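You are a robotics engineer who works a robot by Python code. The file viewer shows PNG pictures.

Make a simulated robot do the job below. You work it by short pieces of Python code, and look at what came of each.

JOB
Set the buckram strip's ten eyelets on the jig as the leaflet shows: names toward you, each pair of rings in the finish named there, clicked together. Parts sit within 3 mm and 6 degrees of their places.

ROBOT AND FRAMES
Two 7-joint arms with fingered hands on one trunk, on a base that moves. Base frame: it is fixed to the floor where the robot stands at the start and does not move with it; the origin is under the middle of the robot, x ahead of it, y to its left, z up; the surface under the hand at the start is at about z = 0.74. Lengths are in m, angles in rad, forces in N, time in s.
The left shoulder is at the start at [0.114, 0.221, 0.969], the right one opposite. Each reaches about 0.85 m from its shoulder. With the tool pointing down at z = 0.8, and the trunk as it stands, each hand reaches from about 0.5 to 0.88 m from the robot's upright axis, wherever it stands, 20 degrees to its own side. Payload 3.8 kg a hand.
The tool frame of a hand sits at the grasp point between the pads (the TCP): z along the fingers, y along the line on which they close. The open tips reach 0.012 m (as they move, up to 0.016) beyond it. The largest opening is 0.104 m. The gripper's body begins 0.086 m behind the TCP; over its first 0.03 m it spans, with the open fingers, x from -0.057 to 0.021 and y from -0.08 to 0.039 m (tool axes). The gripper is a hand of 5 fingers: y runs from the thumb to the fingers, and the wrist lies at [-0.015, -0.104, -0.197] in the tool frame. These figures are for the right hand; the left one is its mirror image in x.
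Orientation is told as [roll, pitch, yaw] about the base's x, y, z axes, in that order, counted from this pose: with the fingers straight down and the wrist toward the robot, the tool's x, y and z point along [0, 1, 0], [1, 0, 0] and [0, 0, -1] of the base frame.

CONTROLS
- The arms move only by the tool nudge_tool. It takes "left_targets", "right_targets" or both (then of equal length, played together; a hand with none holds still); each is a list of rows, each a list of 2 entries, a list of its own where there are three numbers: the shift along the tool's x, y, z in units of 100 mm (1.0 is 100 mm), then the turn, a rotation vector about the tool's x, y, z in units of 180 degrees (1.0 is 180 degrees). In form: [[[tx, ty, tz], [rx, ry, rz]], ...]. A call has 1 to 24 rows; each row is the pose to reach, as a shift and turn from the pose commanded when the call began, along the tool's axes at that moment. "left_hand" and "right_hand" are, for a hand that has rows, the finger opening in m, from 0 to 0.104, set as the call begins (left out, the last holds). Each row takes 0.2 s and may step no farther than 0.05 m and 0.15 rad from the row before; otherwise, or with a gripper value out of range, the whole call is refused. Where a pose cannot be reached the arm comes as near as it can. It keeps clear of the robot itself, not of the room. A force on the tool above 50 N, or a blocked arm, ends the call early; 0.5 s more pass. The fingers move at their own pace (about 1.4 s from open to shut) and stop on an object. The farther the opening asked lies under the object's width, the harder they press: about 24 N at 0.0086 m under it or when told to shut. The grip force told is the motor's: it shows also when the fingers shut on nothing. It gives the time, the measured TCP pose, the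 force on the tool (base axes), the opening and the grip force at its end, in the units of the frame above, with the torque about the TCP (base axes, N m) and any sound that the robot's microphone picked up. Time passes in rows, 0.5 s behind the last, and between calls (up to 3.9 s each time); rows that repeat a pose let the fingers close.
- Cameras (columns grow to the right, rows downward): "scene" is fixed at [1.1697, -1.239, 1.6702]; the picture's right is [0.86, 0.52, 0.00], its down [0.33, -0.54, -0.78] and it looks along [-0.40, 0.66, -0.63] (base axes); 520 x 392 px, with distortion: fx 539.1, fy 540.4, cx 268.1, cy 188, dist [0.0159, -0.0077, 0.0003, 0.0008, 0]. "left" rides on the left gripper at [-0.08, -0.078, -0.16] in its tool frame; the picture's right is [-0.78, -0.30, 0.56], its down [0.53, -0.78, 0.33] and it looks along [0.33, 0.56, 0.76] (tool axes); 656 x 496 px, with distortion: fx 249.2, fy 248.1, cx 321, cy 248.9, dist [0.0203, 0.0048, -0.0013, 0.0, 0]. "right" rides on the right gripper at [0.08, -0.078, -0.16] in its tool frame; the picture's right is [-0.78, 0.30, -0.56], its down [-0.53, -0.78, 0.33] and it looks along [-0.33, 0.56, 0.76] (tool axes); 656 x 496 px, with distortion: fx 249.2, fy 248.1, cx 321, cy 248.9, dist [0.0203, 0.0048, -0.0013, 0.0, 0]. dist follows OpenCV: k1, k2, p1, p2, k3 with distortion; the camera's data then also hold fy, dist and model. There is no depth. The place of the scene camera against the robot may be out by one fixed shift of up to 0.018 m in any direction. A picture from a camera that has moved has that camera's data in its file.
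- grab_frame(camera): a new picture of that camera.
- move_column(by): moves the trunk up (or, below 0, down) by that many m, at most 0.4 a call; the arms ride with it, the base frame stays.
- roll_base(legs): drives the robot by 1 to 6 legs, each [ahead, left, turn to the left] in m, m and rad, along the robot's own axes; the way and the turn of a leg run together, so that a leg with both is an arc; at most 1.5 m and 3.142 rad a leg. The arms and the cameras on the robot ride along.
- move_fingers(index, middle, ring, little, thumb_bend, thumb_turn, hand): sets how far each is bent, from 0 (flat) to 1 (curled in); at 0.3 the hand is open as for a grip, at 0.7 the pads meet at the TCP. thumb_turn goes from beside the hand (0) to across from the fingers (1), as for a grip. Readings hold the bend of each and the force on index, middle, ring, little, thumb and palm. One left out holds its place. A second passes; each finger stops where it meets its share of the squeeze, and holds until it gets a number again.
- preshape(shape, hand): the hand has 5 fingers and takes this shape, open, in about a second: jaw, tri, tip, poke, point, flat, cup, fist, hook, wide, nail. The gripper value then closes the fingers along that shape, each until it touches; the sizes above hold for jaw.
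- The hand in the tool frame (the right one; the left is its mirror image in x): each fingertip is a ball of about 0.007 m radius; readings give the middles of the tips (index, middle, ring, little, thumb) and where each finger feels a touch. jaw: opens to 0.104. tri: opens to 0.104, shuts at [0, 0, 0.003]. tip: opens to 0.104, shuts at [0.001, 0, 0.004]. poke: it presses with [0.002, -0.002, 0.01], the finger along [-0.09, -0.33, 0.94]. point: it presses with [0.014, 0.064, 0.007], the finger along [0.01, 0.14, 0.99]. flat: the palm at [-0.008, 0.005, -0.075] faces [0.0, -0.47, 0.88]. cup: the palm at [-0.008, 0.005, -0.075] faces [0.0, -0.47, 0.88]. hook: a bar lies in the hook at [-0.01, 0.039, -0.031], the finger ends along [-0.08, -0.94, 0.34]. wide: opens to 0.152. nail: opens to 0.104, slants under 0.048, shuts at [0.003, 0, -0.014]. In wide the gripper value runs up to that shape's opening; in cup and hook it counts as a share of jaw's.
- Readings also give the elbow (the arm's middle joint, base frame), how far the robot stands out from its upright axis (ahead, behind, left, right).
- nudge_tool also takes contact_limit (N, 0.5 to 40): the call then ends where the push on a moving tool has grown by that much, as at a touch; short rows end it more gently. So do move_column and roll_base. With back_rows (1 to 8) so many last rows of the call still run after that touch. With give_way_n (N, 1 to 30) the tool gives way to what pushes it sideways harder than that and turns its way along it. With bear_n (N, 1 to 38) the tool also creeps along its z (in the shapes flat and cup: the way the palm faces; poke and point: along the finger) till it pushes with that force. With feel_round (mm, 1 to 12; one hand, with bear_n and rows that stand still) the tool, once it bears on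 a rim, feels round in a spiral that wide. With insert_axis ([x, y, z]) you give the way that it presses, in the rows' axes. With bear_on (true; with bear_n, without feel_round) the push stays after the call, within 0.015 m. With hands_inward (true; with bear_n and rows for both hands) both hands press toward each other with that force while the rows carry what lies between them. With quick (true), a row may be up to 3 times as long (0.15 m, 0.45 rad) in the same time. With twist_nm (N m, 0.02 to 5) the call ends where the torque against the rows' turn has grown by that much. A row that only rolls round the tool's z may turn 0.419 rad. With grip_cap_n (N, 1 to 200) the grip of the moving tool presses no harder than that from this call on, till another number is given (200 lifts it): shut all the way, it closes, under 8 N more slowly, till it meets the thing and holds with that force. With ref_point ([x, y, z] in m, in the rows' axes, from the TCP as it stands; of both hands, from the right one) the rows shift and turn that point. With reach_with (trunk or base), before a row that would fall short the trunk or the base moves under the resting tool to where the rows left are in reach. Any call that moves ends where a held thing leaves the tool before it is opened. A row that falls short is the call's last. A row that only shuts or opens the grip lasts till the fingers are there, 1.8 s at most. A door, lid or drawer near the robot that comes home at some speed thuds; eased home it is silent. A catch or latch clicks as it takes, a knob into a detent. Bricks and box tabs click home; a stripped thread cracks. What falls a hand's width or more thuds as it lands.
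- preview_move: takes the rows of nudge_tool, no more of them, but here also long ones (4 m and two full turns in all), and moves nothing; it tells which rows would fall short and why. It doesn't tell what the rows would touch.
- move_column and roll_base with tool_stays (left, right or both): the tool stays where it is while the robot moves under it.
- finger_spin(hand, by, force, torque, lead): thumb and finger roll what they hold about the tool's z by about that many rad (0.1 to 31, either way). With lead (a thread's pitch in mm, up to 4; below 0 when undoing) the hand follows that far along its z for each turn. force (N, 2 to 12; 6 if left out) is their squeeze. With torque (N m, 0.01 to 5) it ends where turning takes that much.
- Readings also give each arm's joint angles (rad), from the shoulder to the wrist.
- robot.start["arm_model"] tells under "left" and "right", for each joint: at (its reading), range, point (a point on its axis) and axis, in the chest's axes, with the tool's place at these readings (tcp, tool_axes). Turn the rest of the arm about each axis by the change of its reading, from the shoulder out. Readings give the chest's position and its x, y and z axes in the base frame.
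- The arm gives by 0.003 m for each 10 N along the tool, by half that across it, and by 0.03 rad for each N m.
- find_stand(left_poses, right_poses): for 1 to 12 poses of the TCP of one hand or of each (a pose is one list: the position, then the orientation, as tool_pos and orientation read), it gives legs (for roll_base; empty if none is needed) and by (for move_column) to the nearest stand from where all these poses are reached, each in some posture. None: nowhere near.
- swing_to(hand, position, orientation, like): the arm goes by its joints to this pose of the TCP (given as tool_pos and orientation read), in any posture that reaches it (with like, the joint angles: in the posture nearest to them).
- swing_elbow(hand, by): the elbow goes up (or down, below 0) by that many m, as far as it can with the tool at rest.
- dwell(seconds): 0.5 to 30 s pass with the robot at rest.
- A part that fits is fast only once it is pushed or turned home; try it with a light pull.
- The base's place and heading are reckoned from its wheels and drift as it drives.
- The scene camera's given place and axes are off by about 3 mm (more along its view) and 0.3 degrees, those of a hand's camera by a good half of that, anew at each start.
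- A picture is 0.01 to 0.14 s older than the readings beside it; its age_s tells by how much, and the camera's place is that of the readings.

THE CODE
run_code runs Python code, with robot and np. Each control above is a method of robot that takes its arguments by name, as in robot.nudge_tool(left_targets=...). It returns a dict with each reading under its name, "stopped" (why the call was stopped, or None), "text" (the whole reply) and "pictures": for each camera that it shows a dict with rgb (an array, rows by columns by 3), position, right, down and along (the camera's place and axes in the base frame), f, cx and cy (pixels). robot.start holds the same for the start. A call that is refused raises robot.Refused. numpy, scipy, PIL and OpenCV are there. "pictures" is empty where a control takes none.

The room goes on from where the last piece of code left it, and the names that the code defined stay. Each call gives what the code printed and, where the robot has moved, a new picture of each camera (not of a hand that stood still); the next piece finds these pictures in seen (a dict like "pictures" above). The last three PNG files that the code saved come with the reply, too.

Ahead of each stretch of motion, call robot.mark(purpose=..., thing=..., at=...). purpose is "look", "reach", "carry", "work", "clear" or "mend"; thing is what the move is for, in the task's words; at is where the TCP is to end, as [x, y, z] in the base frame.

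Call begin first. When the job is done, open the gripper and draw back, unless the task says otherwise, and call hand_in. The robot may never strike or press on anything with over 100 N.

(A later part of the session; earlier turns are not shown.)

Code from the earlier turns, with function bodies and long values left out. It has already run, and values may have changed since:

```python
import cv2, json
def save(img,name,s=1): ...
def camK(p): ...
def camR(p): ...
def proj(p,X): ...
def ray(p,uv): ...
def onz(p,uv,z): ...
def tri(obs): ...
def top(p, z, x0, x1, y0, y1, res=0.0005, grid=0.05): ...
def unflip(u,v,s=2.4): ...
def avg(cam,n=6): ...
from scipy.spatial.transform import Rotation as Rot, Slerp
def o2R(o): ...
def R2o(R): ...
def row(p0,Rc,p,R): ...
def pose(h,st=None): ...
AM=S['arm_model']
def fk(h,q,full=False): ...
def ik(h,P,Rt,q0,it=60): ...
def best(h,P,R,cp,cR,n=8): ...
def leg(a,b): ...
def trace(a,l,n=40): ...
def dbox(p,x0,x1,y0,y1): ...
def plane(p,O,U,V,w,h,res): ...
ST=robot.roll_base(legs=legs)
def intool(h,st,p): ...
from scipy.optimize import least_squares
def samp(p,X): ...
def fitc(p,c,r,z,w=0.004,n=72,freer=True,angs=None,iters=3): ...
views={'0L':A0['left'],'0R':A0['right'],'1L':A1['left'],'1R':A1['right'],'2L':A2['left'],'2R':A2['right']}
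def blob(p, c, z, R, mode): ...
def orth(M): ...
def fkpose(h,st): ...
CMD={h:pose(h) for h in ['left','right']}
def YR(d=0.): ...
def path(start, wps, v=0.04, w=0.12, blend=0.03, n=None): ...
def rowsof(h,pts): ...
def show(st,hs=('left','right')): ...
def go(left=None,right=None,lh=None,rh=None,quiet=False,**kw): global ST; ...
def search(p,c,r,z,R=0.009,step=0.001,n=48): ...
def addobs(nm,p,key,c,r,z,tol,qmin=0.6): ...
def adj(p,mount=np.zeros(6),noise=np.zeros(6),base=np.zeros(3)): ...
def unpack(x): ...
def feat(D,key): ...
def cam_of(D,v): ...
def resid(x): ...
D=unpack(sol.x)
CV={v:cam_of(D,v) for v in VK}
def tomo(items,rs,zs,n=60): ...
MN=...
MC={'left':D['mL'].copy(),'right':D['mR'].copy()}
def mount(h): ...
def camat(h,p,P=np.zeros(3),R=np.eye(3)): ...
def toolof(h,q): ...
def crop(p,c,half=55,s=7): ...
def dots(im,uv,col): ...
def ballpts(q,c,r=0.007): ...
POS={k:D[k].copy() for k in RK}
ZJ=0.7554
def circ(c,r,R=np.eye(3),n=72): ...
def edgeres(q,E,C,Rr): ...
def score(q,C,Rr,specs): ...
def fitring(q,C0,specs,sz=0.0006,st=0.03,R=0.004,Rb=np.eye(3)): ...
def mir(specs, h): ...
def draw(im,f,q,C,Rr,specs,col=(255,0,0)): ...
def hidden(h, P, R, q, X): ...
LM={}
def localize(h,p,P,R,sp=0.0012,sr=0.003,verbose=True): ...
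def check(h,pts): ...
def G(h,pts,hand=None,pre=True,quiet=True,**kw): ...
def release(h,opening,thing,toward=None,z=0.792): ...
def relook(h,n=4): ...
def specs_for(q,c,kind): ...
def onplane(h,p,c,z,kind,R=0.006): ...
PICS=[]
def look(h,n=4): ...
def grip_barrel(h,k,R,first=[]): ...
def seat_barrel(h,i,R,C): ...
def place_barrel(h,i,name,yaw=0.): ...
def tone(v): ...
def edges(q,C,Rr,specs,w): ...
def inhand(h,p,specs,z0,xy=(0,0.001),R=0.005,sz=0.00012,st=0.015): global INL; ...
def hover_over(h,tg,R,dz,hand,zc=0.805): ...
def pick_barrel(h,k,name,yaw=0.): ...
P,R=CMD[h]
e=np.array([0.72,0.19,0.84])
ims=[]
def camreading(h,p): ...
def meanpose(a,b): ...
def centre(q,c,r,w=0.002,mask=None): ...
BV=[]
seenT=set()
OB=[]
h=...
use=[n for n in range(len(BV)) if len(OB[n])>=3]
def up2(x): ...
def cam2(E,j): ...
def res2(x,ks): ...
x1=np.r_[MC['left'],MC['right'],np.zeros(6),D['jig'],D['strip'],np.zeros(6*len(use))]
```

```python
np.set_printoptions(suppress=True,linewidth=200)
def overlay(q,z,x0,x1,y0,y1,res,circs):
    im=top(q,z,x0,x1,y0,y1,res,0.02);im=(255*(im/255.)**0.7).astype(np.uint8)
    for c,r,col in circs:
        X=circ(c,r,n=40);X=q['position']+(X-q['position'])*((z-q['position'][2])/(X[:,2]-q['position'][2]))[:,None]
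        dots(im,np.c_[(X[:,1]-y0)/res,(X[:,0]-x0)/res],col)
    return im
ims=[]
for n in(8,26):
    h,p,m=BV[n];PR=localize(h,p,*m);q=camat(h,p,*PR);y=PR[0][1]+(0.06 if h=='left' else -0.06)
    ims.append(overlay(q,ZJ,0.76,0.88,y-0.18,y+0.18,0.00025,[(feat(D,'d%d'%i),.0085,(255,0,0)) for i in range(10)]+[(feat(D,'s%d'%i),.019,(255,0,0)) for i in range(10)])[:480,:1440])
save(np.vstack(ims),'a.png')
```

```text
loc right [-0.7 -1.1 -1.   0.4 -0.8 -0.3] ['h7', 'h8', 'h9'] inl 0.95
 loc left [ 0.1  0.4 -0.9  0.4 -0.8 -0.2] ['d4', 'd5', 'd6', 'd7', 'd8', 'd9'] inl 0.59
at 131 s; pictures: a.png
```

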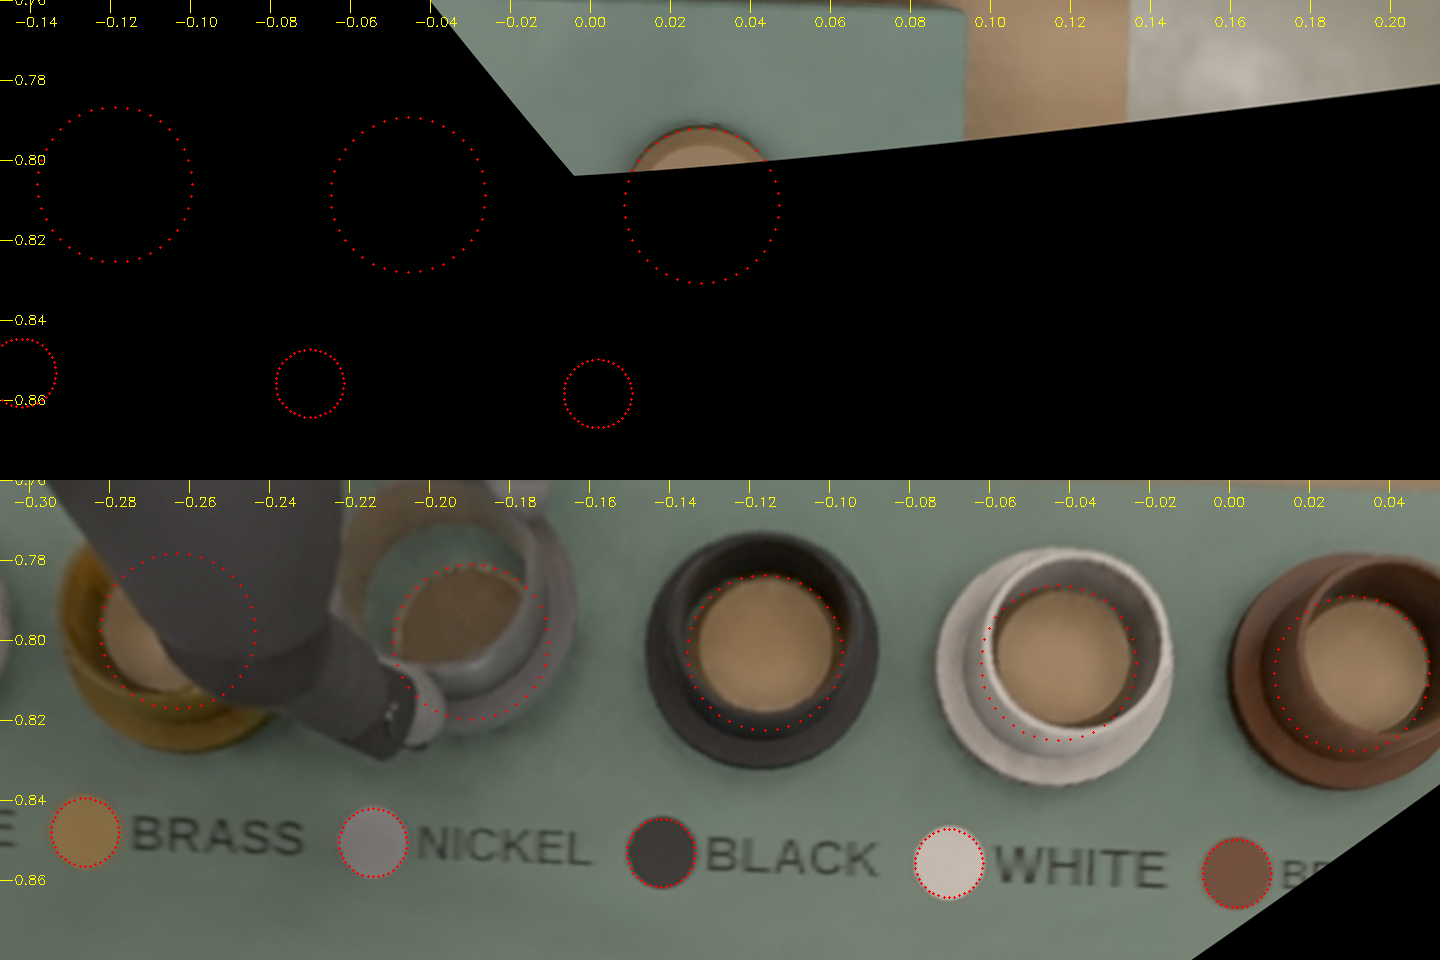

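```python
for i in range(10):LM['d%d'%i]=(feat(D,'d%d'%i),0.009,.00025)
def centre(q,c,r,w=0.002):
    c=np.array(c,float);r0=r
    for w_ in(w,0.0012):
        E=edges(q,c,np.eye(3),[(r,0,0,360,0.0003)],w_)
        if len(E)<65:return None
        s=least_squares(lambda x:edgeres(q,E,np.r_[x[:2],c[2]],np.eye(3))-x[2]/0.0003,np.r_[c[:2],0],loss='cauchy',x_scale=.001);c[:2]=s.x[:2];r+=s.x[2]
    if np.mean(np.abs(s.fun)<1.3)<0.75 or abs(r-r0)>0.0007:return None
    return c,r
OB=[];V0=[]
for n,(h,p,m) in enumerate(BV):
    PR=localize(h,p,*m,verbose=False);q=camat(h,p,*PR);o=[];V0.append(np.r_[PR[0]-m[0],Rot.from_matrix(PR[1]@m[1].T).as_rotvec()])
    for k in['d%d'%i for i in range(10)]+['h%d'%i for i in range(10)]+['s%d'%i for i in range(10)]:
        c=feat(D,k);r={'d':.009,'h':.024,'s':.019}[k[0]]
        if np.linalg.norm(c-q['position'])>(0.45 if n<len(BV)-2 else .9) or hidden(h,0,0,q,circ(c,r,n=8)).any():continue
        f=centre(q,c,r)
        if f:o.append((k,proj(q,f[0]),f[1]))
    OB.append(o)
print([len(o) for o in OB],{t:np.mean([a[2] for o in OB for a in o if a[0][0]==t]).round(5) for t in'dhs'})
use=[n for n in range(len(BV)) if len(OB[n])>=3]
from scipy.sparse import lil_matrix
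x1=np.r_[MC['left'],MC['right'],np.zeros(6),D['jig'],D['strip'],np.concatenate([V0[n] for n in use])]
def gn(f,x,it=6):
    for _ in range(it):
        r=f(x);w=1/np.sqrt(np.sqrt(1+(r/1.5)**2));J=np.stack([(f(x+1e-6*e)-r)/1e-6 for e in np.eye(len(x))],1)
        x=x-np.linalg.lstsq(J*w[:,None],r*w,rcond=None)[0]
    return x,f(x),np.sqrt(np.diag(np.linalg.inv(J.T@J)))
for ks in(1e-5,0.01):
    x,r,sd=gn(lambda x:res2(x,ks),x1,4);E=up2(x);no=2*sum(len(OB[n]) for n in use)
    print(ks,'rms',np.sqrt(np.mean(r[:no]**2)),no);print((x[:30]*1e3).round(1));print((sd[:30]*1e3).round(1));print((E['v'].std(0)*1e3).round(2))
    if ks<1e-3:E0=E
    else:E1=E
```

```text
[2, 5, 6, 5, 4, 3, 5, 6, 3, 2, 3, 5, 5, 3, 6, 6, 3, 3, 2, 3, 2, 3, 4, 3, 2, 3, 4, 4, 1, 1, 3, 3, 6, 3, 3, 3] {'d': np.float64(0.0088), 'h': np.float64(0.02402), 's': np.float64(0.01884)}
1e-05 rms 0.36490251361276965 232
[   0.8    0.6    0.2    0.6    3.5   -0.6    0.6   -0.7   -0.3    0.2   -0.6   -0.3   -0.    -0.    -0.    -0.     0.     0.   786.4 -619.    36.2   71.9  759.6   49.   -23.8  756.   503.6 -609.
   36.5  760.2]
[0.8 0.7 0.8 1.  0.9 0.8 0.8 0.8 0.8 1.1 1.  0.9 0.  0.  0.  0.  0.  0.  0.8 0.8 0.9 0.1 0.9 0.1 0.1 0.9 1.  0.9 1.3 0.9]
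[0.55 0.4  0.36 0.78 0.37 0.56]
0.01 rms 0.3576924902516228 232
[   0.7    0.5   -0.2    2.2    1.8   -0.2    0.2   -0.8   -0.     0.3   -1.2   -0.6    1.1   -2.3   -3.8   -1.7   -1.6   -1.3  786.6 -619.3   36.1   71.9  759.6   49.   -23.8  756.   504.3 -609.2
   36.1  760.3]
[0.8 0.8 0.9 1.2 1.2 0.9 0.8 0.8 0.9 1.3 1.2 0.9 2.5 2.3 1.9 2.5 2.2 1.8 0.8 0.8 0.9 0.1 1.  0.1 0.1 0.9 1.1 1.  1.3 1.1]
[0.52 0.4  0.37 0.72 0.33 0.55]
at 131 s; pictures: none, as the robot has not moved
```

```python
sh=E0['jig'][:2]-D['jig'][:2]
for k in POS:POS[k]=POS[k]+sh*0.7
D['jig']=E0['jig'].copy();D['strip']=E0['strip'].copy();MC={h:E0['m'][h].copy() for h in MC}
ZJ=0.756;ZT=0.7415;ZS=D['strip'][3]
STUD=[feat(D,'s%d'%i) for i in range(10)]
LM={}
for i in range(10):LM['d%d'%i]=(feat(D,'d%d'%i),0.0088,.00025);LM['h%d'%i]=(feat(D,'h%d'%i),0.024,.0003)
th=D['jig'][2];UJ=np.array([np.sin(th),np.cos(th),0]);NJ=np.array([np.cos(th),-np.sin(th),0])
def jigview(q,O,z,a0,a1,b0,b1,res,g=0.01,gam=0.7):
    # a along the row, b toward me, both from O
    O=np.r_[O[:2],z];im=plane(q,O+a0*UJ+b0*NJ,UJ,NJ,a1-a0,b1-b0,res);im=(255*(im/255.)**gam).astype(np.uint8)
    for b in np.arange(np.ceil(b0/g)*g,b1,g):
        r=int(round((b-b0)/res));cv2.line(im,(0,r),(14,r),(255,255,0),1);cv2.putText(im,'%.0f'%(b*1e3),(16,r+4),0,0.4,(255,255,0),1)
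    for a in np.arange(np.ceil(a0/g/2)*g*2,a1,g*2):
        c=int(round((a-a0)/res));cv2.line(im,(c,0),(c,10),(255,255,0),1);cv2.putText(im,'%.0f'%(a*1e3),(c-10,22),0,0.4,(255,255,0),1)
    return im
H0=feat(D,'h0')
pr=relook('right',6);qr=camat('right',pr,*CMD['right']);pl_=relook('left',6);ql=camat('left',pl_,*CMD['left'])
save(np.vstack([jigview(q,H0,ZS,-0.08,0.72,-0.09,0.11,0.00055) for q in(CV['0R'],CV['0L'],ql)]),'a.png')
save(np.vstack([jigview(q,H0,ZS,0.40,0.72,-0.07,0.10,0.00025) for q in(CV['1R'],qr)]),'b.png')
save(pr['rgb'][0:200,0:330],'c.png',4.5)
```

```text
loc right [-1.8  1.7  1.9 -0.3  3.4 -2.8] ['h8', 'h9'] inl 0.94
 loc left [ 1.2 -0.6  0.7 -3.4 -0.7 -0.3] ['d0', 'd1', 'd2', 'h2', 'd3', 'h3'] inl 0.90
at 131 s; pictures: a.png, b.png, c.png
```

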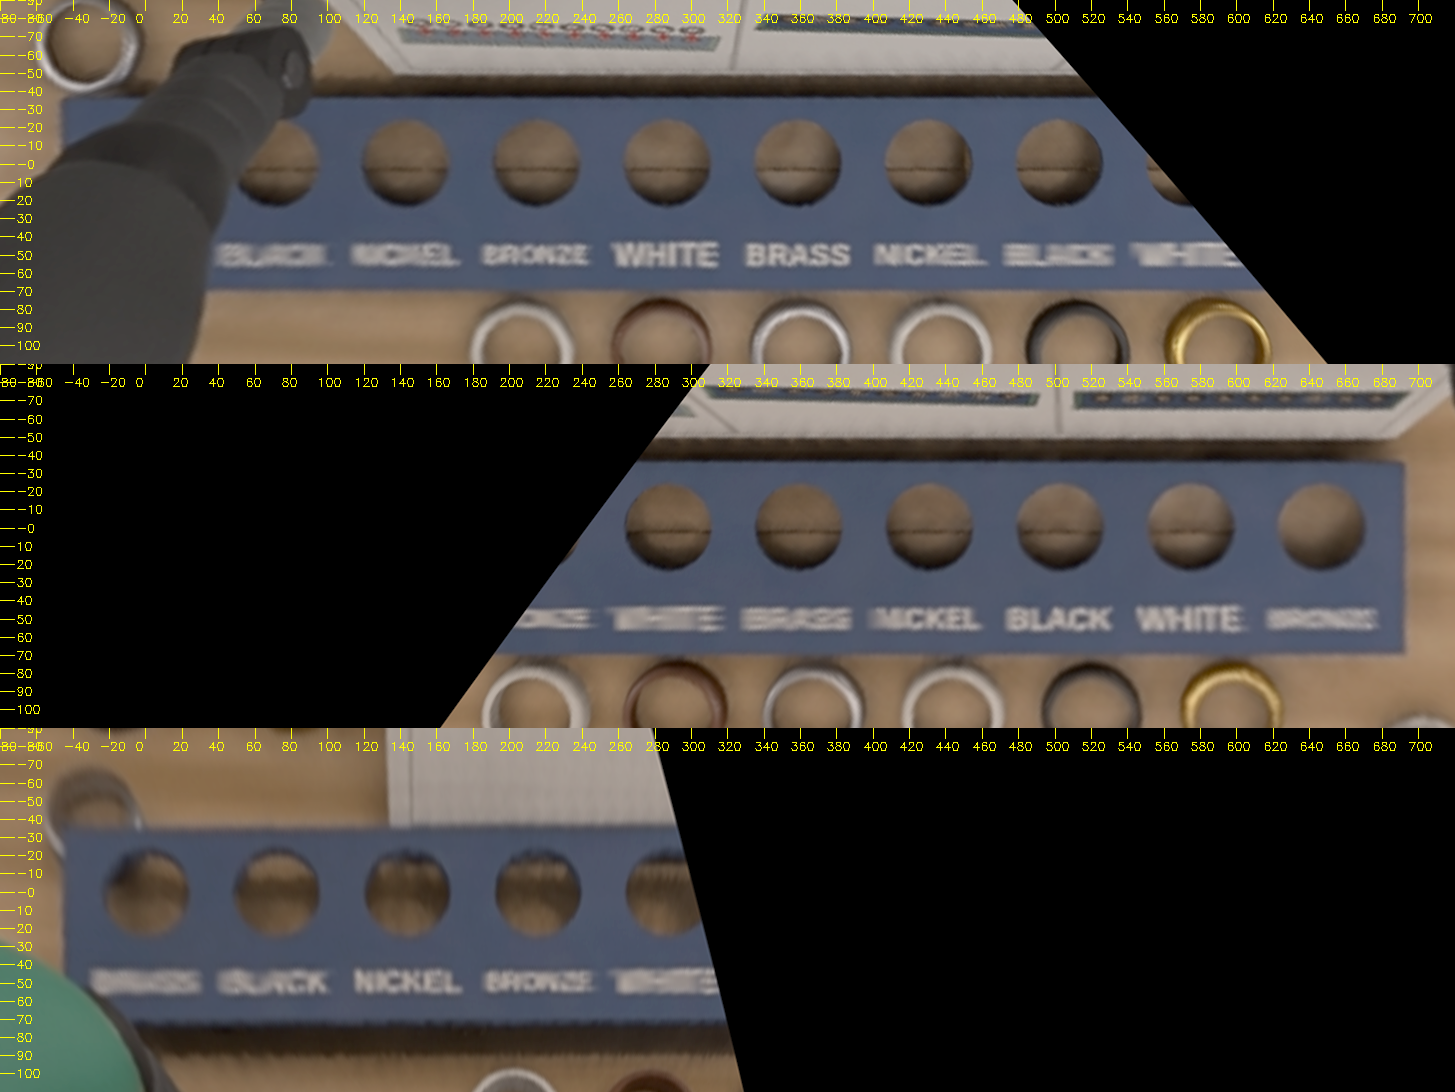

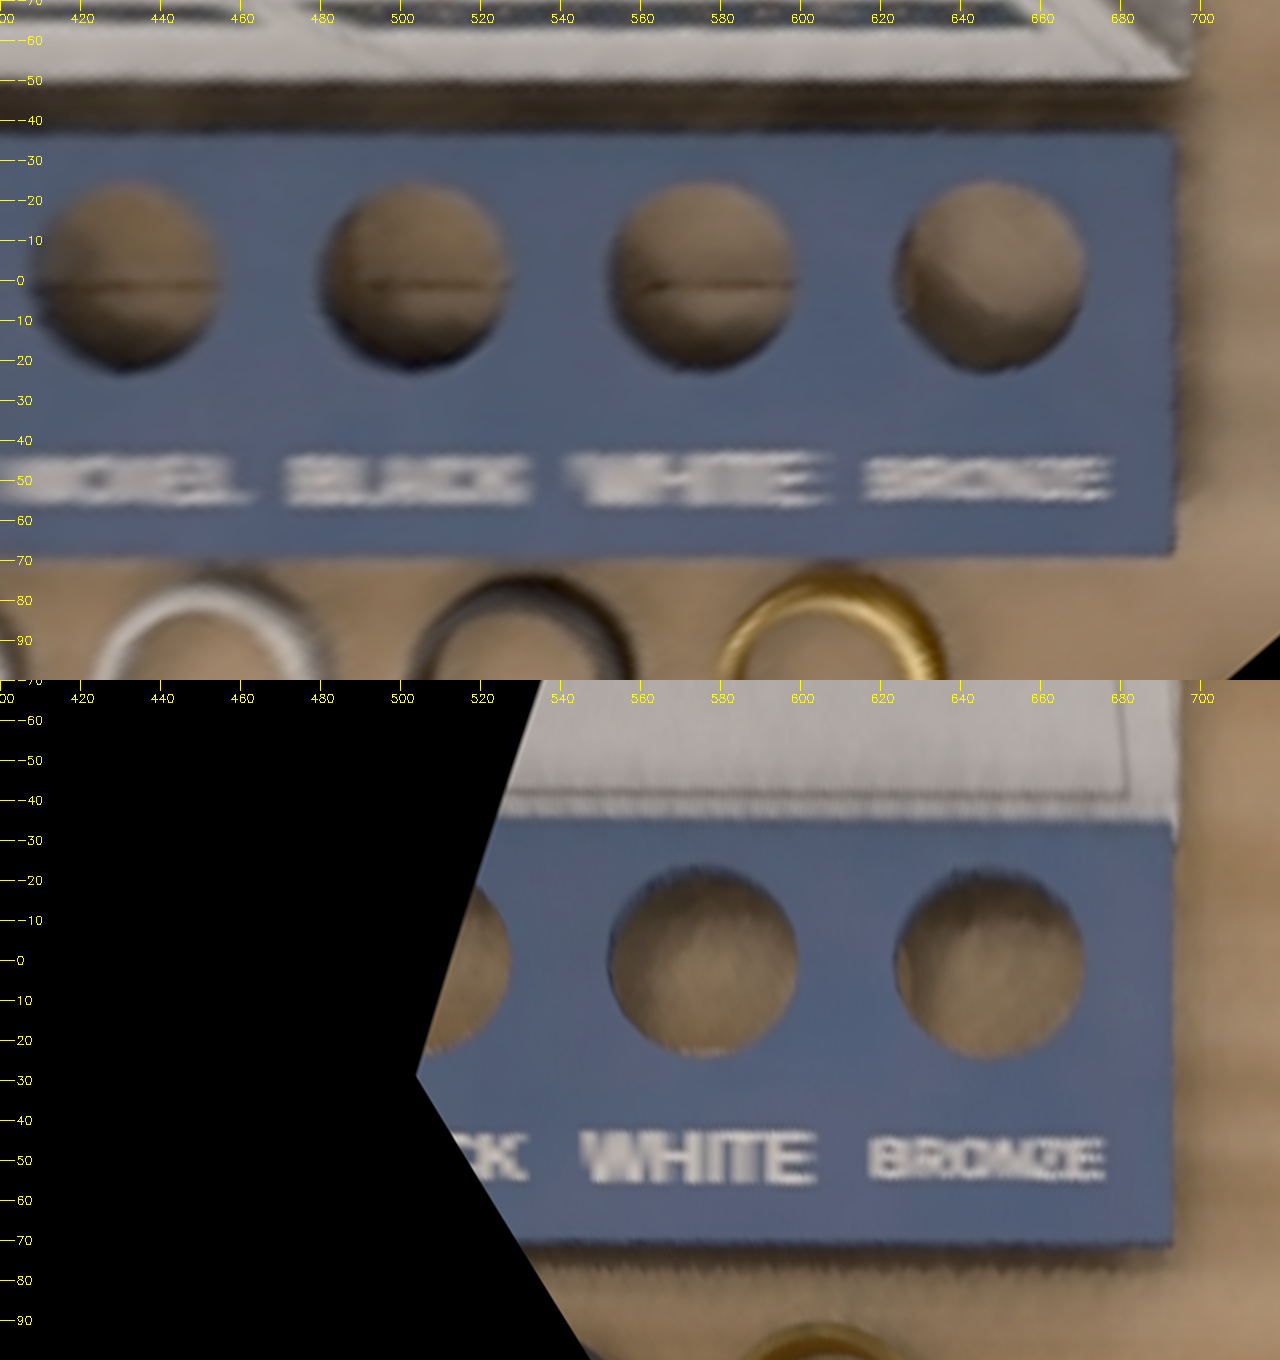

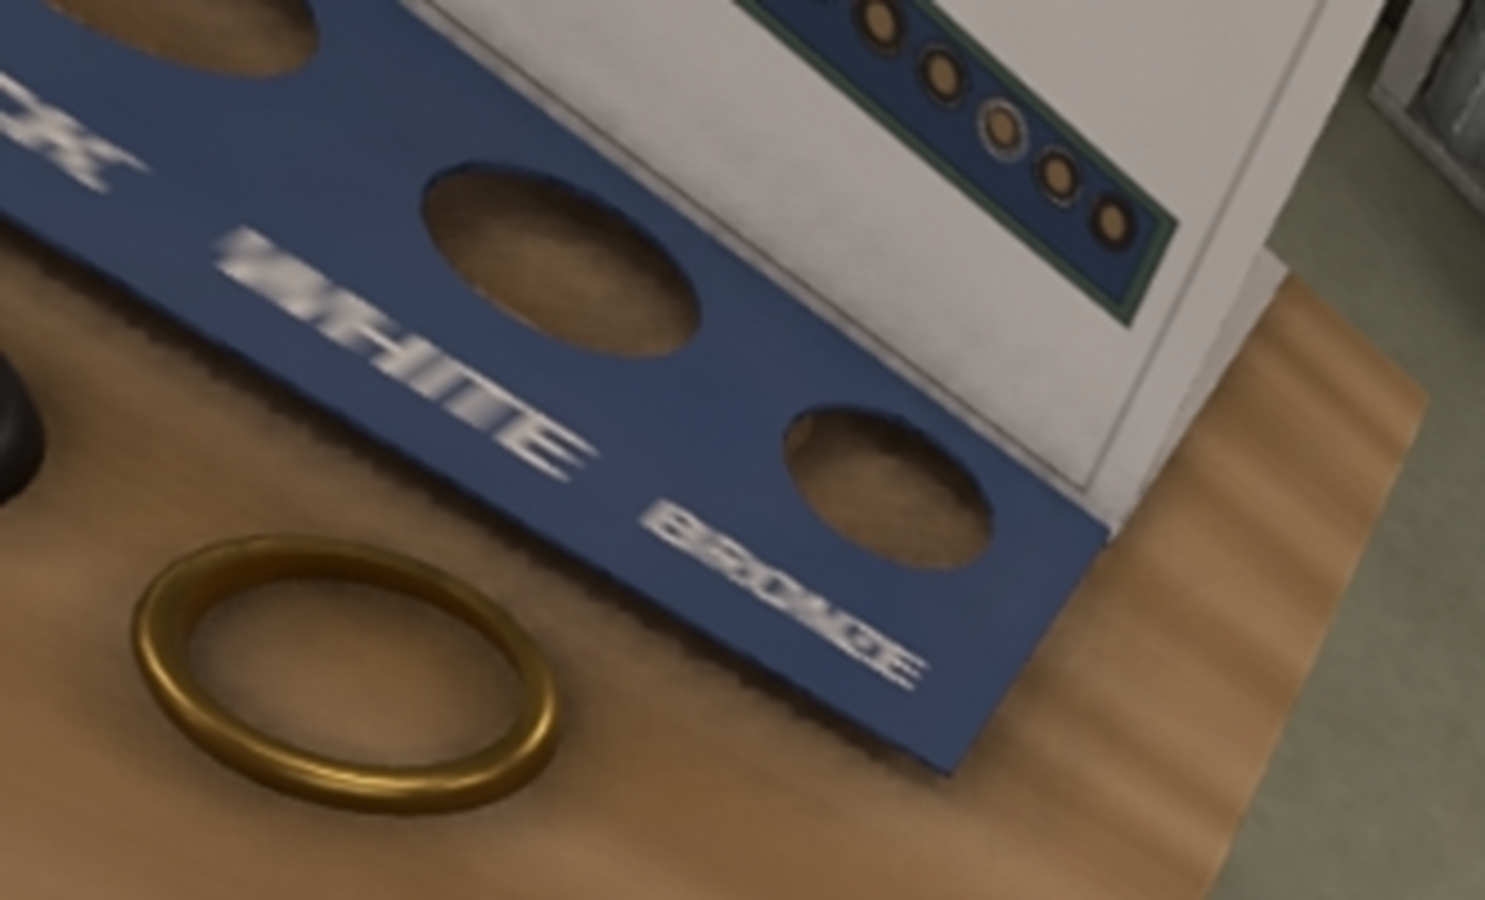

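```python
def leafimg(q,b0,sl,a0=0.53,a1=0.69,z0=0.765,z1=0.87):
    a=np.arange(a0,a1,0.0005);z=np.arange(z0,z1,0.0005)
    X=np.r_[H0[:2],0]+a[None,:,None]*UJ+((b0-sl*(z-0.76))[:,None,None])*NJ+z[:,None,None]*np.array([0,0,1.])
    v,ok=samp(q,X);v=v.mean(2);v=cv2.GaussianBlur(v,(0,0),3)-cv2.GaussianBlur(v,(0,0),14);return v*ok
def ncc(a,b):return (a*b).sum()/np.sqrt((a*a).sum()*(b*b).sum())
for nm in['0L','1L','2L']:
    qa=CV[nm] if nm!='2L' else CV['2L'];best_=max((ncc(leafimg(qr,b0,sl),leafimg(qa,b0,sl)),b0,sl) for b0 in np.arange(-0.062,-0.044,0.001) for sl in np.arange(0.40,0.66,0.02));print(nm,np.round(best_,4))
def SP(a,b,z): return np.r_[(H0+a*UJ+b*NJ)[:2],z]
PSI=np.pi-th
for h,a in(('left',0.088),('right',0.560)):
    r=robot.preview_move(**{h+'_targets':rowsof(h,[(SP(a,0.02,0.81),YR()),(SP(a,0.017,0.762),YR()),(SP(a,0.02,0.81),YR()),(SP(a,0.30,0.81),YR()),(SP(a,0.30,0.77),YR())])});print(r['text'])
```

```text
0L [ 0.5885 -0.055   0.56  ]
1L [ 0.6749 -0.056   0.52  ]
2L [ 0.6808 -0.059   0.48  ]
every row is in reach
left fingertips at the last pose, as now bent (base frame): [[0.773, -0.521, 0.765], [0.771, -0.539, 0.765], [0.814, -0.556, 0.824], [0.814, -0.568, 0.831], [0.844, -0.532, 0.766]]
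right hand would fall short: row 1, 2, 3 (row 1: joint 1, 2 at its end (1 is at the shoulder); short by 0.026 m and 0.0 rad; another posture of the arm reaches the last pose; with reach_with the robot looks for a place from which the rows are in reach)
right fingertips at the last pose, as now bent (base frame): [[0.79, -0.067, 0.766], [0.791, -0.051, 0.766], [0.834, -0.036, 0.826], [0.836, -0.025, 0.832], [0.863, -0.062, 0.767]]
at 131 s; pictures: scene
```

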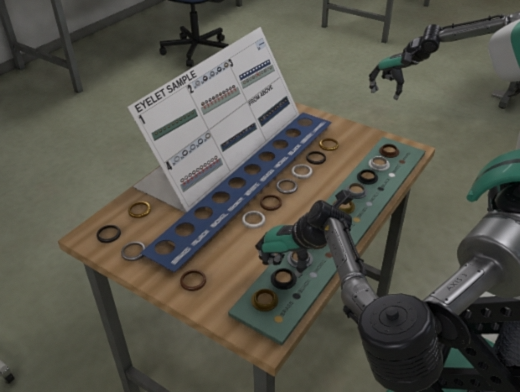

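```python
cp=np.array(ST['chest position']);cR=orth(np.array(ST['chest axes']).T)
qR=np.array(ST['right_joint angles']);print(qR,ST['right_elbow'],ST['left_joint angles'],ST['left_elbow'])
def selfmotion(h,q,steps=60,sg=1,ds=0.08):
    P,Rt=fk(h,q);out=[];prev=None;lo,hi=np.array(AM[h]['range']).T
    for i in range(steps):
        p,R,pts,axs=fk(h,q,True);J=np.r_[np.cross(axs,p-pts).T,0.3*axs.T];n=np.linalg.svd(J)[2][-1]
        n=n*(sg*np.sign(n[0]) if prev is None else np.sign(n@prev));prev=n
        q2,e=ik(h,P,Rt,q+ds*n)
        if e>1e-3 or np.linalg.norm(q2-q)<ds*0.3:break
        q=q2;out.append((q.copy(),cp+cR@fk(h,q,True)[2][3]))
    return out
for sg in(1,-1):
    for q,e in selfmotion('right',qR,sg=sg)[::6]:print(sg,q.round(2),e.round(3))
for dx in(0,0.03,0.05):
    for P in[SP(0.56,0.017,0.762),SP(0.56,0.02,0.81),SP(0.56,0.30,0.77)]:
        q,e=ik('right',cR.T@(P+[dx,0,0]-cp),cR.T@YR(),qR,200);print(dx,q.round(2),round(e,4))
```

```text
[-0.517  1.838  0.305  1.587  1.515 -0.55   0.417] [1.1319, 0.1913, 1.1622] [1.321, 1.323, -1.501, 2.217, 0.688, -1.011, 1.122] [1.1076, -0.8044, 1.0733]
1 [-0.49  1.87  0.25  1.59  1.54 -0.52  0.42] [1.129 0.192 1.17 ]
1 [-0.42  2.08 -0.    1.59  1.8  -0.33  0.37] [1.103 0.17  1.216]
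1 [-0.44  2.24 -0.13  1.59  2.15 -0.2   0.16] [1.081 0.147 1.243]
1 [-0.46  2.32 -0.18  1.59  2.52 -0.15 -0.13] [1.069 0.134 1.254]
1 [-0.47  2.37 -0.22  1.59  2.88 -0.13 -0.44] [1.061 0.124 1.26 ]
-1 [-0.55  1.81  0.36  1.59  1.49 -0.57  0.41] [1.134 0.196 1.156]
-1 [-0.82  1.72  0.72  1.59  1.41 -0.67  0.39] [1.143 0.2   1.131]
-1 [-1.14  1.69  1.08  1.59  1.36 -0.71  0.38] [1.146 0.201 1.117]
0 [-1.15  2.57  0.68  1.24  1.39 -0.39  1.01] 0.0452
0 [-1.15  2.57  0.79  1.18  1.52 -0.51  0.82] 0.021
0 [-0.83  2.05  0.42  2.27  0.49 -0.82  1.71] 0.0001
0.03 [-1.15  2.57  0.67  1.28  1.34 -0.41  1.07] 0.0227
0.03 [-1.14  2.57  0.76  1.23  1.48 -0.52  0.89] 0.0
0.03 [-0.82  1.93  0.39  2.37  0.43 -0.89  1.66] 0.0
0.05 [-1.15  2.57  0.66  1.31  1.29 -0.43  1.13] 0.0081
0.05 [-1.04  2.57  0.63  1.35  1.44 -0.47  1.02] 0.0
0.05 [ 0.03  1.31 -0.38  2.43  0.41 -1.11  1.13] 0.0
at 131 s; pictures: none, as the robot has not moved
```

```python
Pt=SP(0.575,0.07,0.85)
res=[]
for seed in[[1.3,1.1,-1.3,1.5,0.9,-0.9,0.9],[1.5,0.9,-1.4,1.3,1.0,-0.9,0.8],[1.0,1.3,-1.1,1.3,1.2,-0.8,0.6],[1.5,1.3,-1.5,1.3,1.2,-0.8,0.6]]:
    q,e=ik('right',cR.T@(Pt-cp),cR.T@YR(),seed,200)
    tr=np.array([cp+cR@fk('right',qR+(q-qR)*t)[0] for t in np.linspace(0,1,11)])
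    q2,e2=ik('right',cR.T@(SP(0.56,0.017,0.762)-cp),cR.T@YR(),q,200);q3,e3=ik('right',cR.T@(SP(0.56,0.30,0.77)-cp),cR.T@YR(),q,200)
    print(q.round(2),round(e,4),'elbow',(cp+cR@fk('right',q,True)[2][3]).round(2),q2.round(2),round(e2,4),q3.round(2),round(e3,4));print(tr.T.round(3));res.append(q)
```

```text
[ 1.43  0.83 -1.3   1.39  0.98 -1.03  0.66] 0.0 elbow [1.   0.11 1.05] [ 1.37  0.54 -1.33  0.91  0.98 -0.81  0.53] 0.0 [ 1.12  1.35 -1.42  2.27  0.52 -1.02  1.26] 0.0
[[ 0.72   0.742  0.76   0.767  0.762  0.745  0.719  0.687  0.654  0.623  0.594]
 [ 0.193  0.236  0.257  0.256  0.237  0.202  0.157  0.106  0.053  0.005 -0.037]
 [ 0.843  0.84   0.826  0.804  0.781  0.764  0.756  0.761  0.779  0.809  0.85 ]]
[ 1.52  0.84 -1.43  1.39  1.03 -0.98  0.7 ] 0.0001 elbow [1.   0.11 1.07] [ 1.43  0.55 -1.46  0.91  1.06 -0.77  0.56] 0.0 [ 1.26  1.35 -1.57  2.27  0.52 -1.01  1.29] 0.0
[[ 0.72   0.743  0.76   0.767  0.761  0.743  0.716  0.685  0.653  0.622  0.594]
 [ 0.193  0.236  0.256  0.253  0.232  0.195  0.147  0.095  0.044 -0.001 -0.037]
 [ 0.843  0.839  0.824  0.801  0.778  0.76   0.754  0.76   0.778  0.809  0.85 ]]
[ 1.3   0.8  -1.09  1.39  0.89 -1.1   0.6 ] 0.0 elbow [1.   0.11 1.03] [ 1.28  0.52 -1.14  0.91  0.86 -0.87  0.47] 0.0 [ 0.88  1.33 -1.17  2.27  0.52 -1.05  1.21] 0.0
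[[ 0.72   0.741  0.758  0.766  0.762  0.747  0.721  0.69   0.656  0.624  0.594]
 [ 0.193  0.236  0.258  0.26   0.244  0.213  0.17   0.119  0.066  0.013 -0.037]
 [ 0.843  0.841  0.828  0.808  0.786  0.768  0.759  0.763  0.779  0.809  0.85 ]]
[ 1.57  0.85 -1.51  1.39  1.06 -0.96  0.72] 0.0 elbow [1.   0.12 1.08] [ 1.46  0.55 -1.53  0.91  1.1  -0.75  0.58] 0.0 [ 1.35  1.35 -1.66  2.27  0.52 -1.    1.31] 0.0
[[ 0.72   0.743  0.761  0.768  0.761  0.742  0.715  0.684  0.652  0.622  0.594]
 [ 0.193  0.236  0.255  0.252  0.228  0.19   0.141  0.088  0.038 -0.005 -0.037]
 [ 0.843  0.839  0.822  0.799  0.775  0.758  0.752  0.758  0.777  0.808  0.85 ]]
at 131 s; pictures: none, as the robot has not moved
```

```python
def handpts(P,R): return P+np.array([[0,0.07,0.01],[0,-0.07,0.01],[-0.05,0.07,0],[0.08,-0.078,-0.16],[0,0.06,-0.08]])@R.T
for Pt in[SP(0.60,0.10,0.90),SP(0.60,0.10,0.94),SP(0.68,0.13,0.92),SP(0.72,0.16,0.90)]:
  for seed in[[1.2,1.0,-1.0,1.5,0.9,-0.9,0.9],[1.5,1.1,-1.4,1.5,1.0,-0.9,0.8]]:
    q,e=ik('right',cR.T@(Pt-cp),cR.T@YR(),seed,200);tr=[];lo=[];gp=[]
    for t in np.linspace(0,1,21):
        P,R=fk('right',qR+(q-qR)*t);P=cp+cR@P;X=handpts(P,cR@R);tr.append(P)
        lo.append(X[:,2].min());gp.append((((X-H0)@NJ)+0.055+0.53*(X[:,2]-0.76)).min())
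    tr=np.array(tr);k=np.argmin(lo);print(Pt.round(3),q.round(2),'lowest',round(lo[k],3),tr[k].round(3),'tcp min',tr[:,2].min().round(3),'leaflet',round(min(gp),3),'ymax',tr[:,1].max().round(3))
```

```text
[ 0.625 -0.013  0.9  ] [ 1.35  0.95 -1.08  1.56  0.98 -1.18  0.61] lowest 0.79 [0.735 0.182 0.806] tcp min 0.806 leaflet 0.152 ymax 0.245
[ 0.625 -0.013  0.9  ] [ 1.58  0.99 -1.4   1.56  1.09 -1.07  0.68] lowest 0.785 [0.731 0.168 0.801] tcp min 0.801 leaflet 0.152 ymax 0.243
[ 0.625 -0.013  0.94 ] [ 1.42  0.94 -1.05  1.56  1.02 -1.26  0.58] lowest 0.808 [0.73  0.18  0.824] tcp min 0.824 leaflet 0.169 ymax 0.244
[ 0.625 -0.013  0.94 ] [ 1.64  0.99 -1.37  1.56  1.14 -1.15  0.65] lowest 0.803 [0.726 0.166 0.82 ] tcp min 0.82 leaflet 0.168 ymax 0.242
[0.658 0.066 0.92 ] [ 1.32  1.16 -1.02  1.62  1.13 -1.14  0.46] lowest 0.833 [0.72  0.193 0.843] tcp min 0.843 leaflet 0.194 ymax 0.241
[0.658 0.066 0.92 ] [ 1.59  1.2  -1.37  1.62  1.22 -1.05  0.51] lowest 0.828 [0.74  0.198 0.841] tcp min 0.841 leaflet 0.193 ymax 0.242
[0.69  0.105 0.9  ] [ 1.22  1.31 -1.01  1.68  1.2  -1.04  0.42] lowest 0.833 [0.72  0.193 0.843] tcp min 0.843 leaflet 0.212 ymax 0.235
[0.69  0.105 0.9  ] [ 1.54  1.34 -1.38  1.68  1.26 -0.97  0.44] lowest 0.833 [0.72  0.193 0.843] tcp min 0.843 leaflet 0.212 ymax 0.239
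at 131 s; pictures: none, as the robot has not moved
```

```python
robot.mark(purpose='reach',thing='buckram strip',at=list(SP(0.56,0.017,0.762)))
Pt=SP(0.68,0.13,0.91)
ST=robot.swing_to(hand='right',position=list(map(float,Pt)),orientation=[0.,0.,float(PSI)],like=[1.4,1.2,-1.15,1.62,1.15,-1.1,0.48]);show(ST,['right']);print(ST['right_joint angles'])
CMD['right']=(Pt,YR())
assert not ST['stopped'] and np.linalg.norm(np.array(ST['right_tool_pos'])-Pt)<0.006
robot.preshape(shape='wide',hand='left');ST=robot.preshape(shape='wide',hand='right')
AL,AR=0.088,0.560
pl=path(CMD['left'],[(SP(AL,0.15,0.825),YR()),(SP(AL,0.025,0.80),YR())],v=0.035);pr=path(CMD['right'],[(SP(AR,0.025,0.80),YR())],n=len(pl))
check('left',pl);check('right',pr)
go(pl,pr,0.113,0.113)
for h in('left','right'):print(ST[h+'_fingertips'],ST[h+'_joint angles'])
```

```text
right pos [0.6571, 0.0652, 0.9088] ori [0.002, 0.002, 3.106] F [0.6, 0.3, 0.3] T [-0.04, -0.01, 0.0] gap 0.0576 grip 0.0 [0.0, 0.0, 0.0, 0.0, 0.1, 0.1] elb [1.077, 0.1737, 1.0815]
t 134.6 stopped None 
[1.407, 1.185, -1.161, 1.614, 1.166, -1.08, 0.483]
left pos [0.5325, -0.5205, 0.7999] ori [-0.001, 0.0, 3.103] F [-1.1, -0.8, -0.3] T [0.04, -0.04, -0.05] gap 0.1141 grip 0.0 [0.0, 0.0, 0.0, 0.1, 0.0, 0.0] elb [0.9399, -0.6489, 1.0506]
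right pos [0.5479, -0.0506, 0.7985] ori [0.004, 0.002, 3.106] F [-0.2, 0.0, -0.7] T [-0.02, 0.01, -0.03] gap 0.1109 grip 0.1 [0.0, 0.0, 0.0, 0.0, 0.1, 0.0] elb [0.9655, 0.0616, 1.0269]
t 139.1 stopped None {"left joints allow a turn about the tool's z of": [0.698, -1.047], "right joints allow a turn about the tool's z of": [1.047, -0.698]}
[[-0.0062, 0.0632, -0.0003], [0.0108, 0.0627, 0.0014], [0.0283, 0.0642, -0.0021], [0.043, 0.0613, -0.0223], [0.0, -0.0641, -0.0012]] [1.492, 0.527, -1.459, 0.955, 1.082, -0.846, 0.539]
[[0.0063, 0.063, 0.0013], [-0.0117, 0.0626, 0.0023], [-0.0262, 0.0645, -0.002], [-0.0432, 0.0612, -0.0219], [0.0003, -0.0638, -0.0009]] [1.37, 0.606, -1.237, 1.042, 0.941, -0.927, 0.534]
at 139 s; pictures: scene, right, left
```

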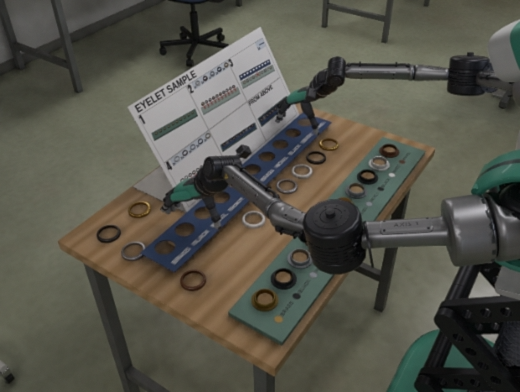

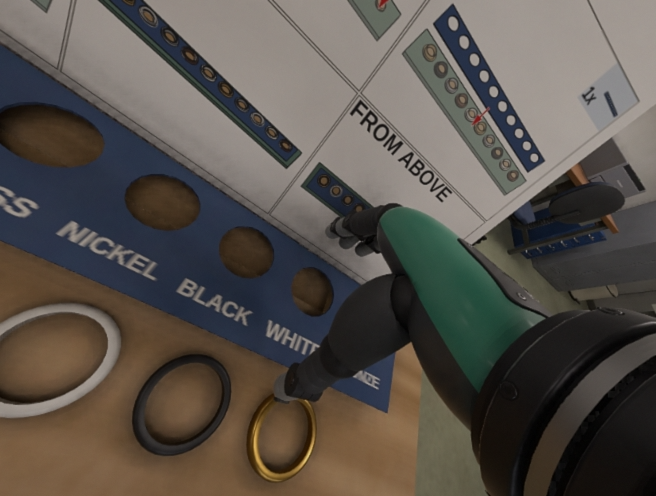

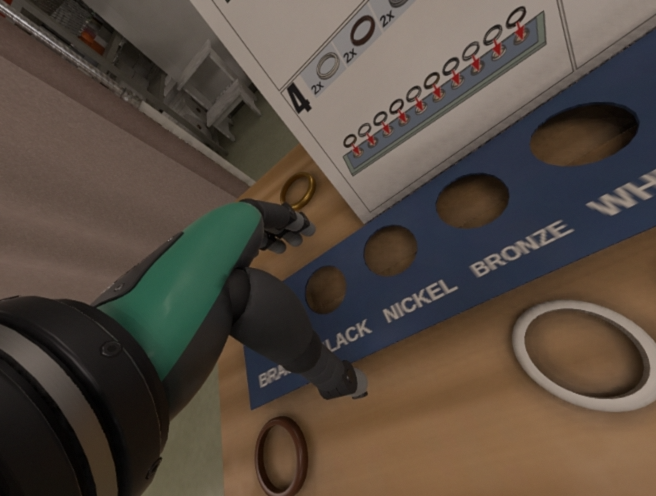

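```python
pL=relook('left',5);pR=relook('right',5)
ims=[]
for h,p,a in(('left',pL,0.17),('right',pR,0.48)):
    q=camat(h,p,*CMD[h]);ims.append(jigview(q,H0,ZS,a-0.16,a+0.16,-0.06,0.09,0.00025)[:600,:1280])
    print(h,CMD[h][0],(CMD[h][0]-H0)@UJ,(CMD[h][0]-H0)@NJ)
save(np.vstack(ims),'a.png')
```

```text
loc left [ 0.4  2.5 -0.3  0.  -0.1 -1.2] ['h2', 'h3', 'h4'] inl 0.98
 loc right [-1.6 -0.5 -0.1 -0.1 -0.1 -0.4] ['h5', 'h6', 'h7'] inl 0.99
left [ 0.53216157 -0.51949044  0.79972662] 0.09052236971063307 0.025288002454580728
right [ 0.54724234 -0.0508503   0.79990319] 0.5594011872353298 0.023375460470462694
at 139 s; pictures: a.png
```

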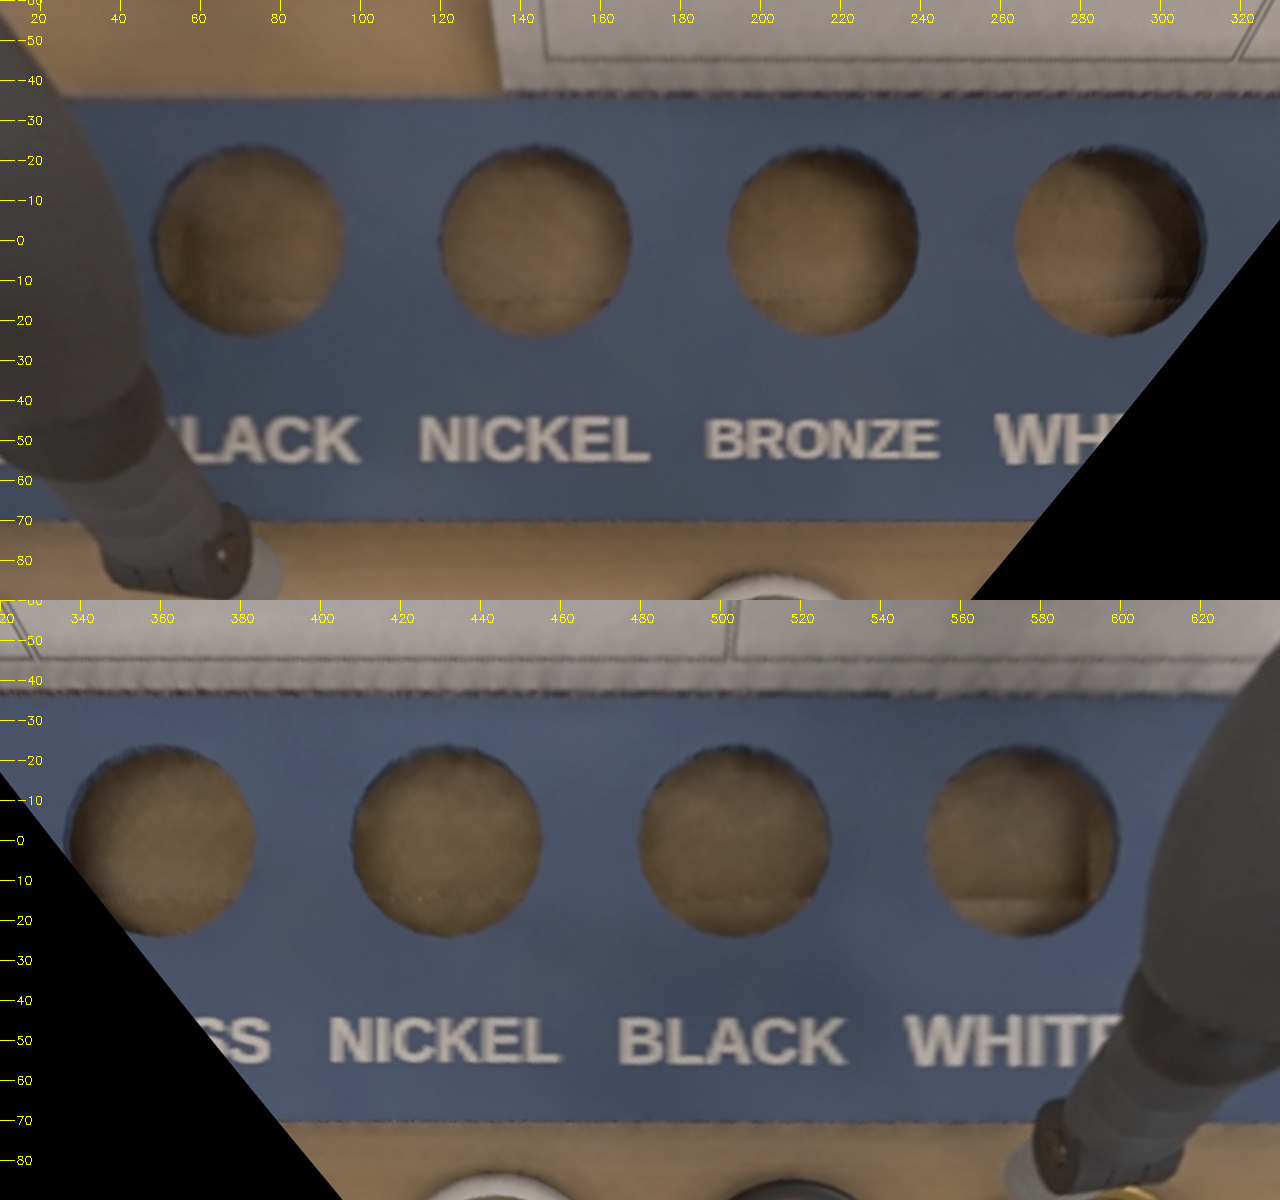

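```python
AL,AR=0.090,0.5594
zs_=[(0.020,0.785),(0.0186,0.773),(0.0186,0.765),(0.0186,0.7603)]
go([(SP(AL,b,z),YR()) for b,z in zs_],[(SP(AR,b,z),YR()) for b,z in zs_],contact_limit=4)
ims=[]
for h in('left','right'):
    p=look(h);PR=localize(h,p,*CMD[h]);q=camat(h,p,*PR);im,f=crop(q,proj(q,PR[0]),110,3);ims.append(im)
save(np.hstack(ims),'a.png',1.15)
```

```text
left pos [0.5251, -0.5228, 0.7611] ori [-0.001, 0.0, 3.103] F [0.7, -0.4, -0.2] T [0.02, -0.01, -0.01] gap 0.1141 grip 0.1 [0.1, 0.0, 0.0, 0.0, 0.0, 0.0] elb [0.9382, -0.6268, 1.0342]
right pos [0.5429, -0.0506, 0.7593] ori [0.004, 0.002, 3.106] F [0.6, 0.0, 0.6] T [0.01, -0.02, 0.01] gap 0.1109 grip 0.1 [0.1, 0.0, 0.1, 0.1, 0.0, 0.1] elb [0.9628, 0.0452, 1.0191]
t 141.2 stopped None {"left joints allow a turn about the tool's z of": [0.349, -0.873], "right joints allow a turn about the tool's z of": [1.047, -0.698]}
 loc left [-0.4 -2.4  1.4  0.5  0.2 -0.6] ['h2', 'h3', 'h4'] inl 0.98
 loc right [ 0.8  0.3 -0.1 -0.7 -0.6  0.5] ['h5', 'h6', 'h7'] inl 0.99
at 141 s; pictures: scene, right, left, a.png
```

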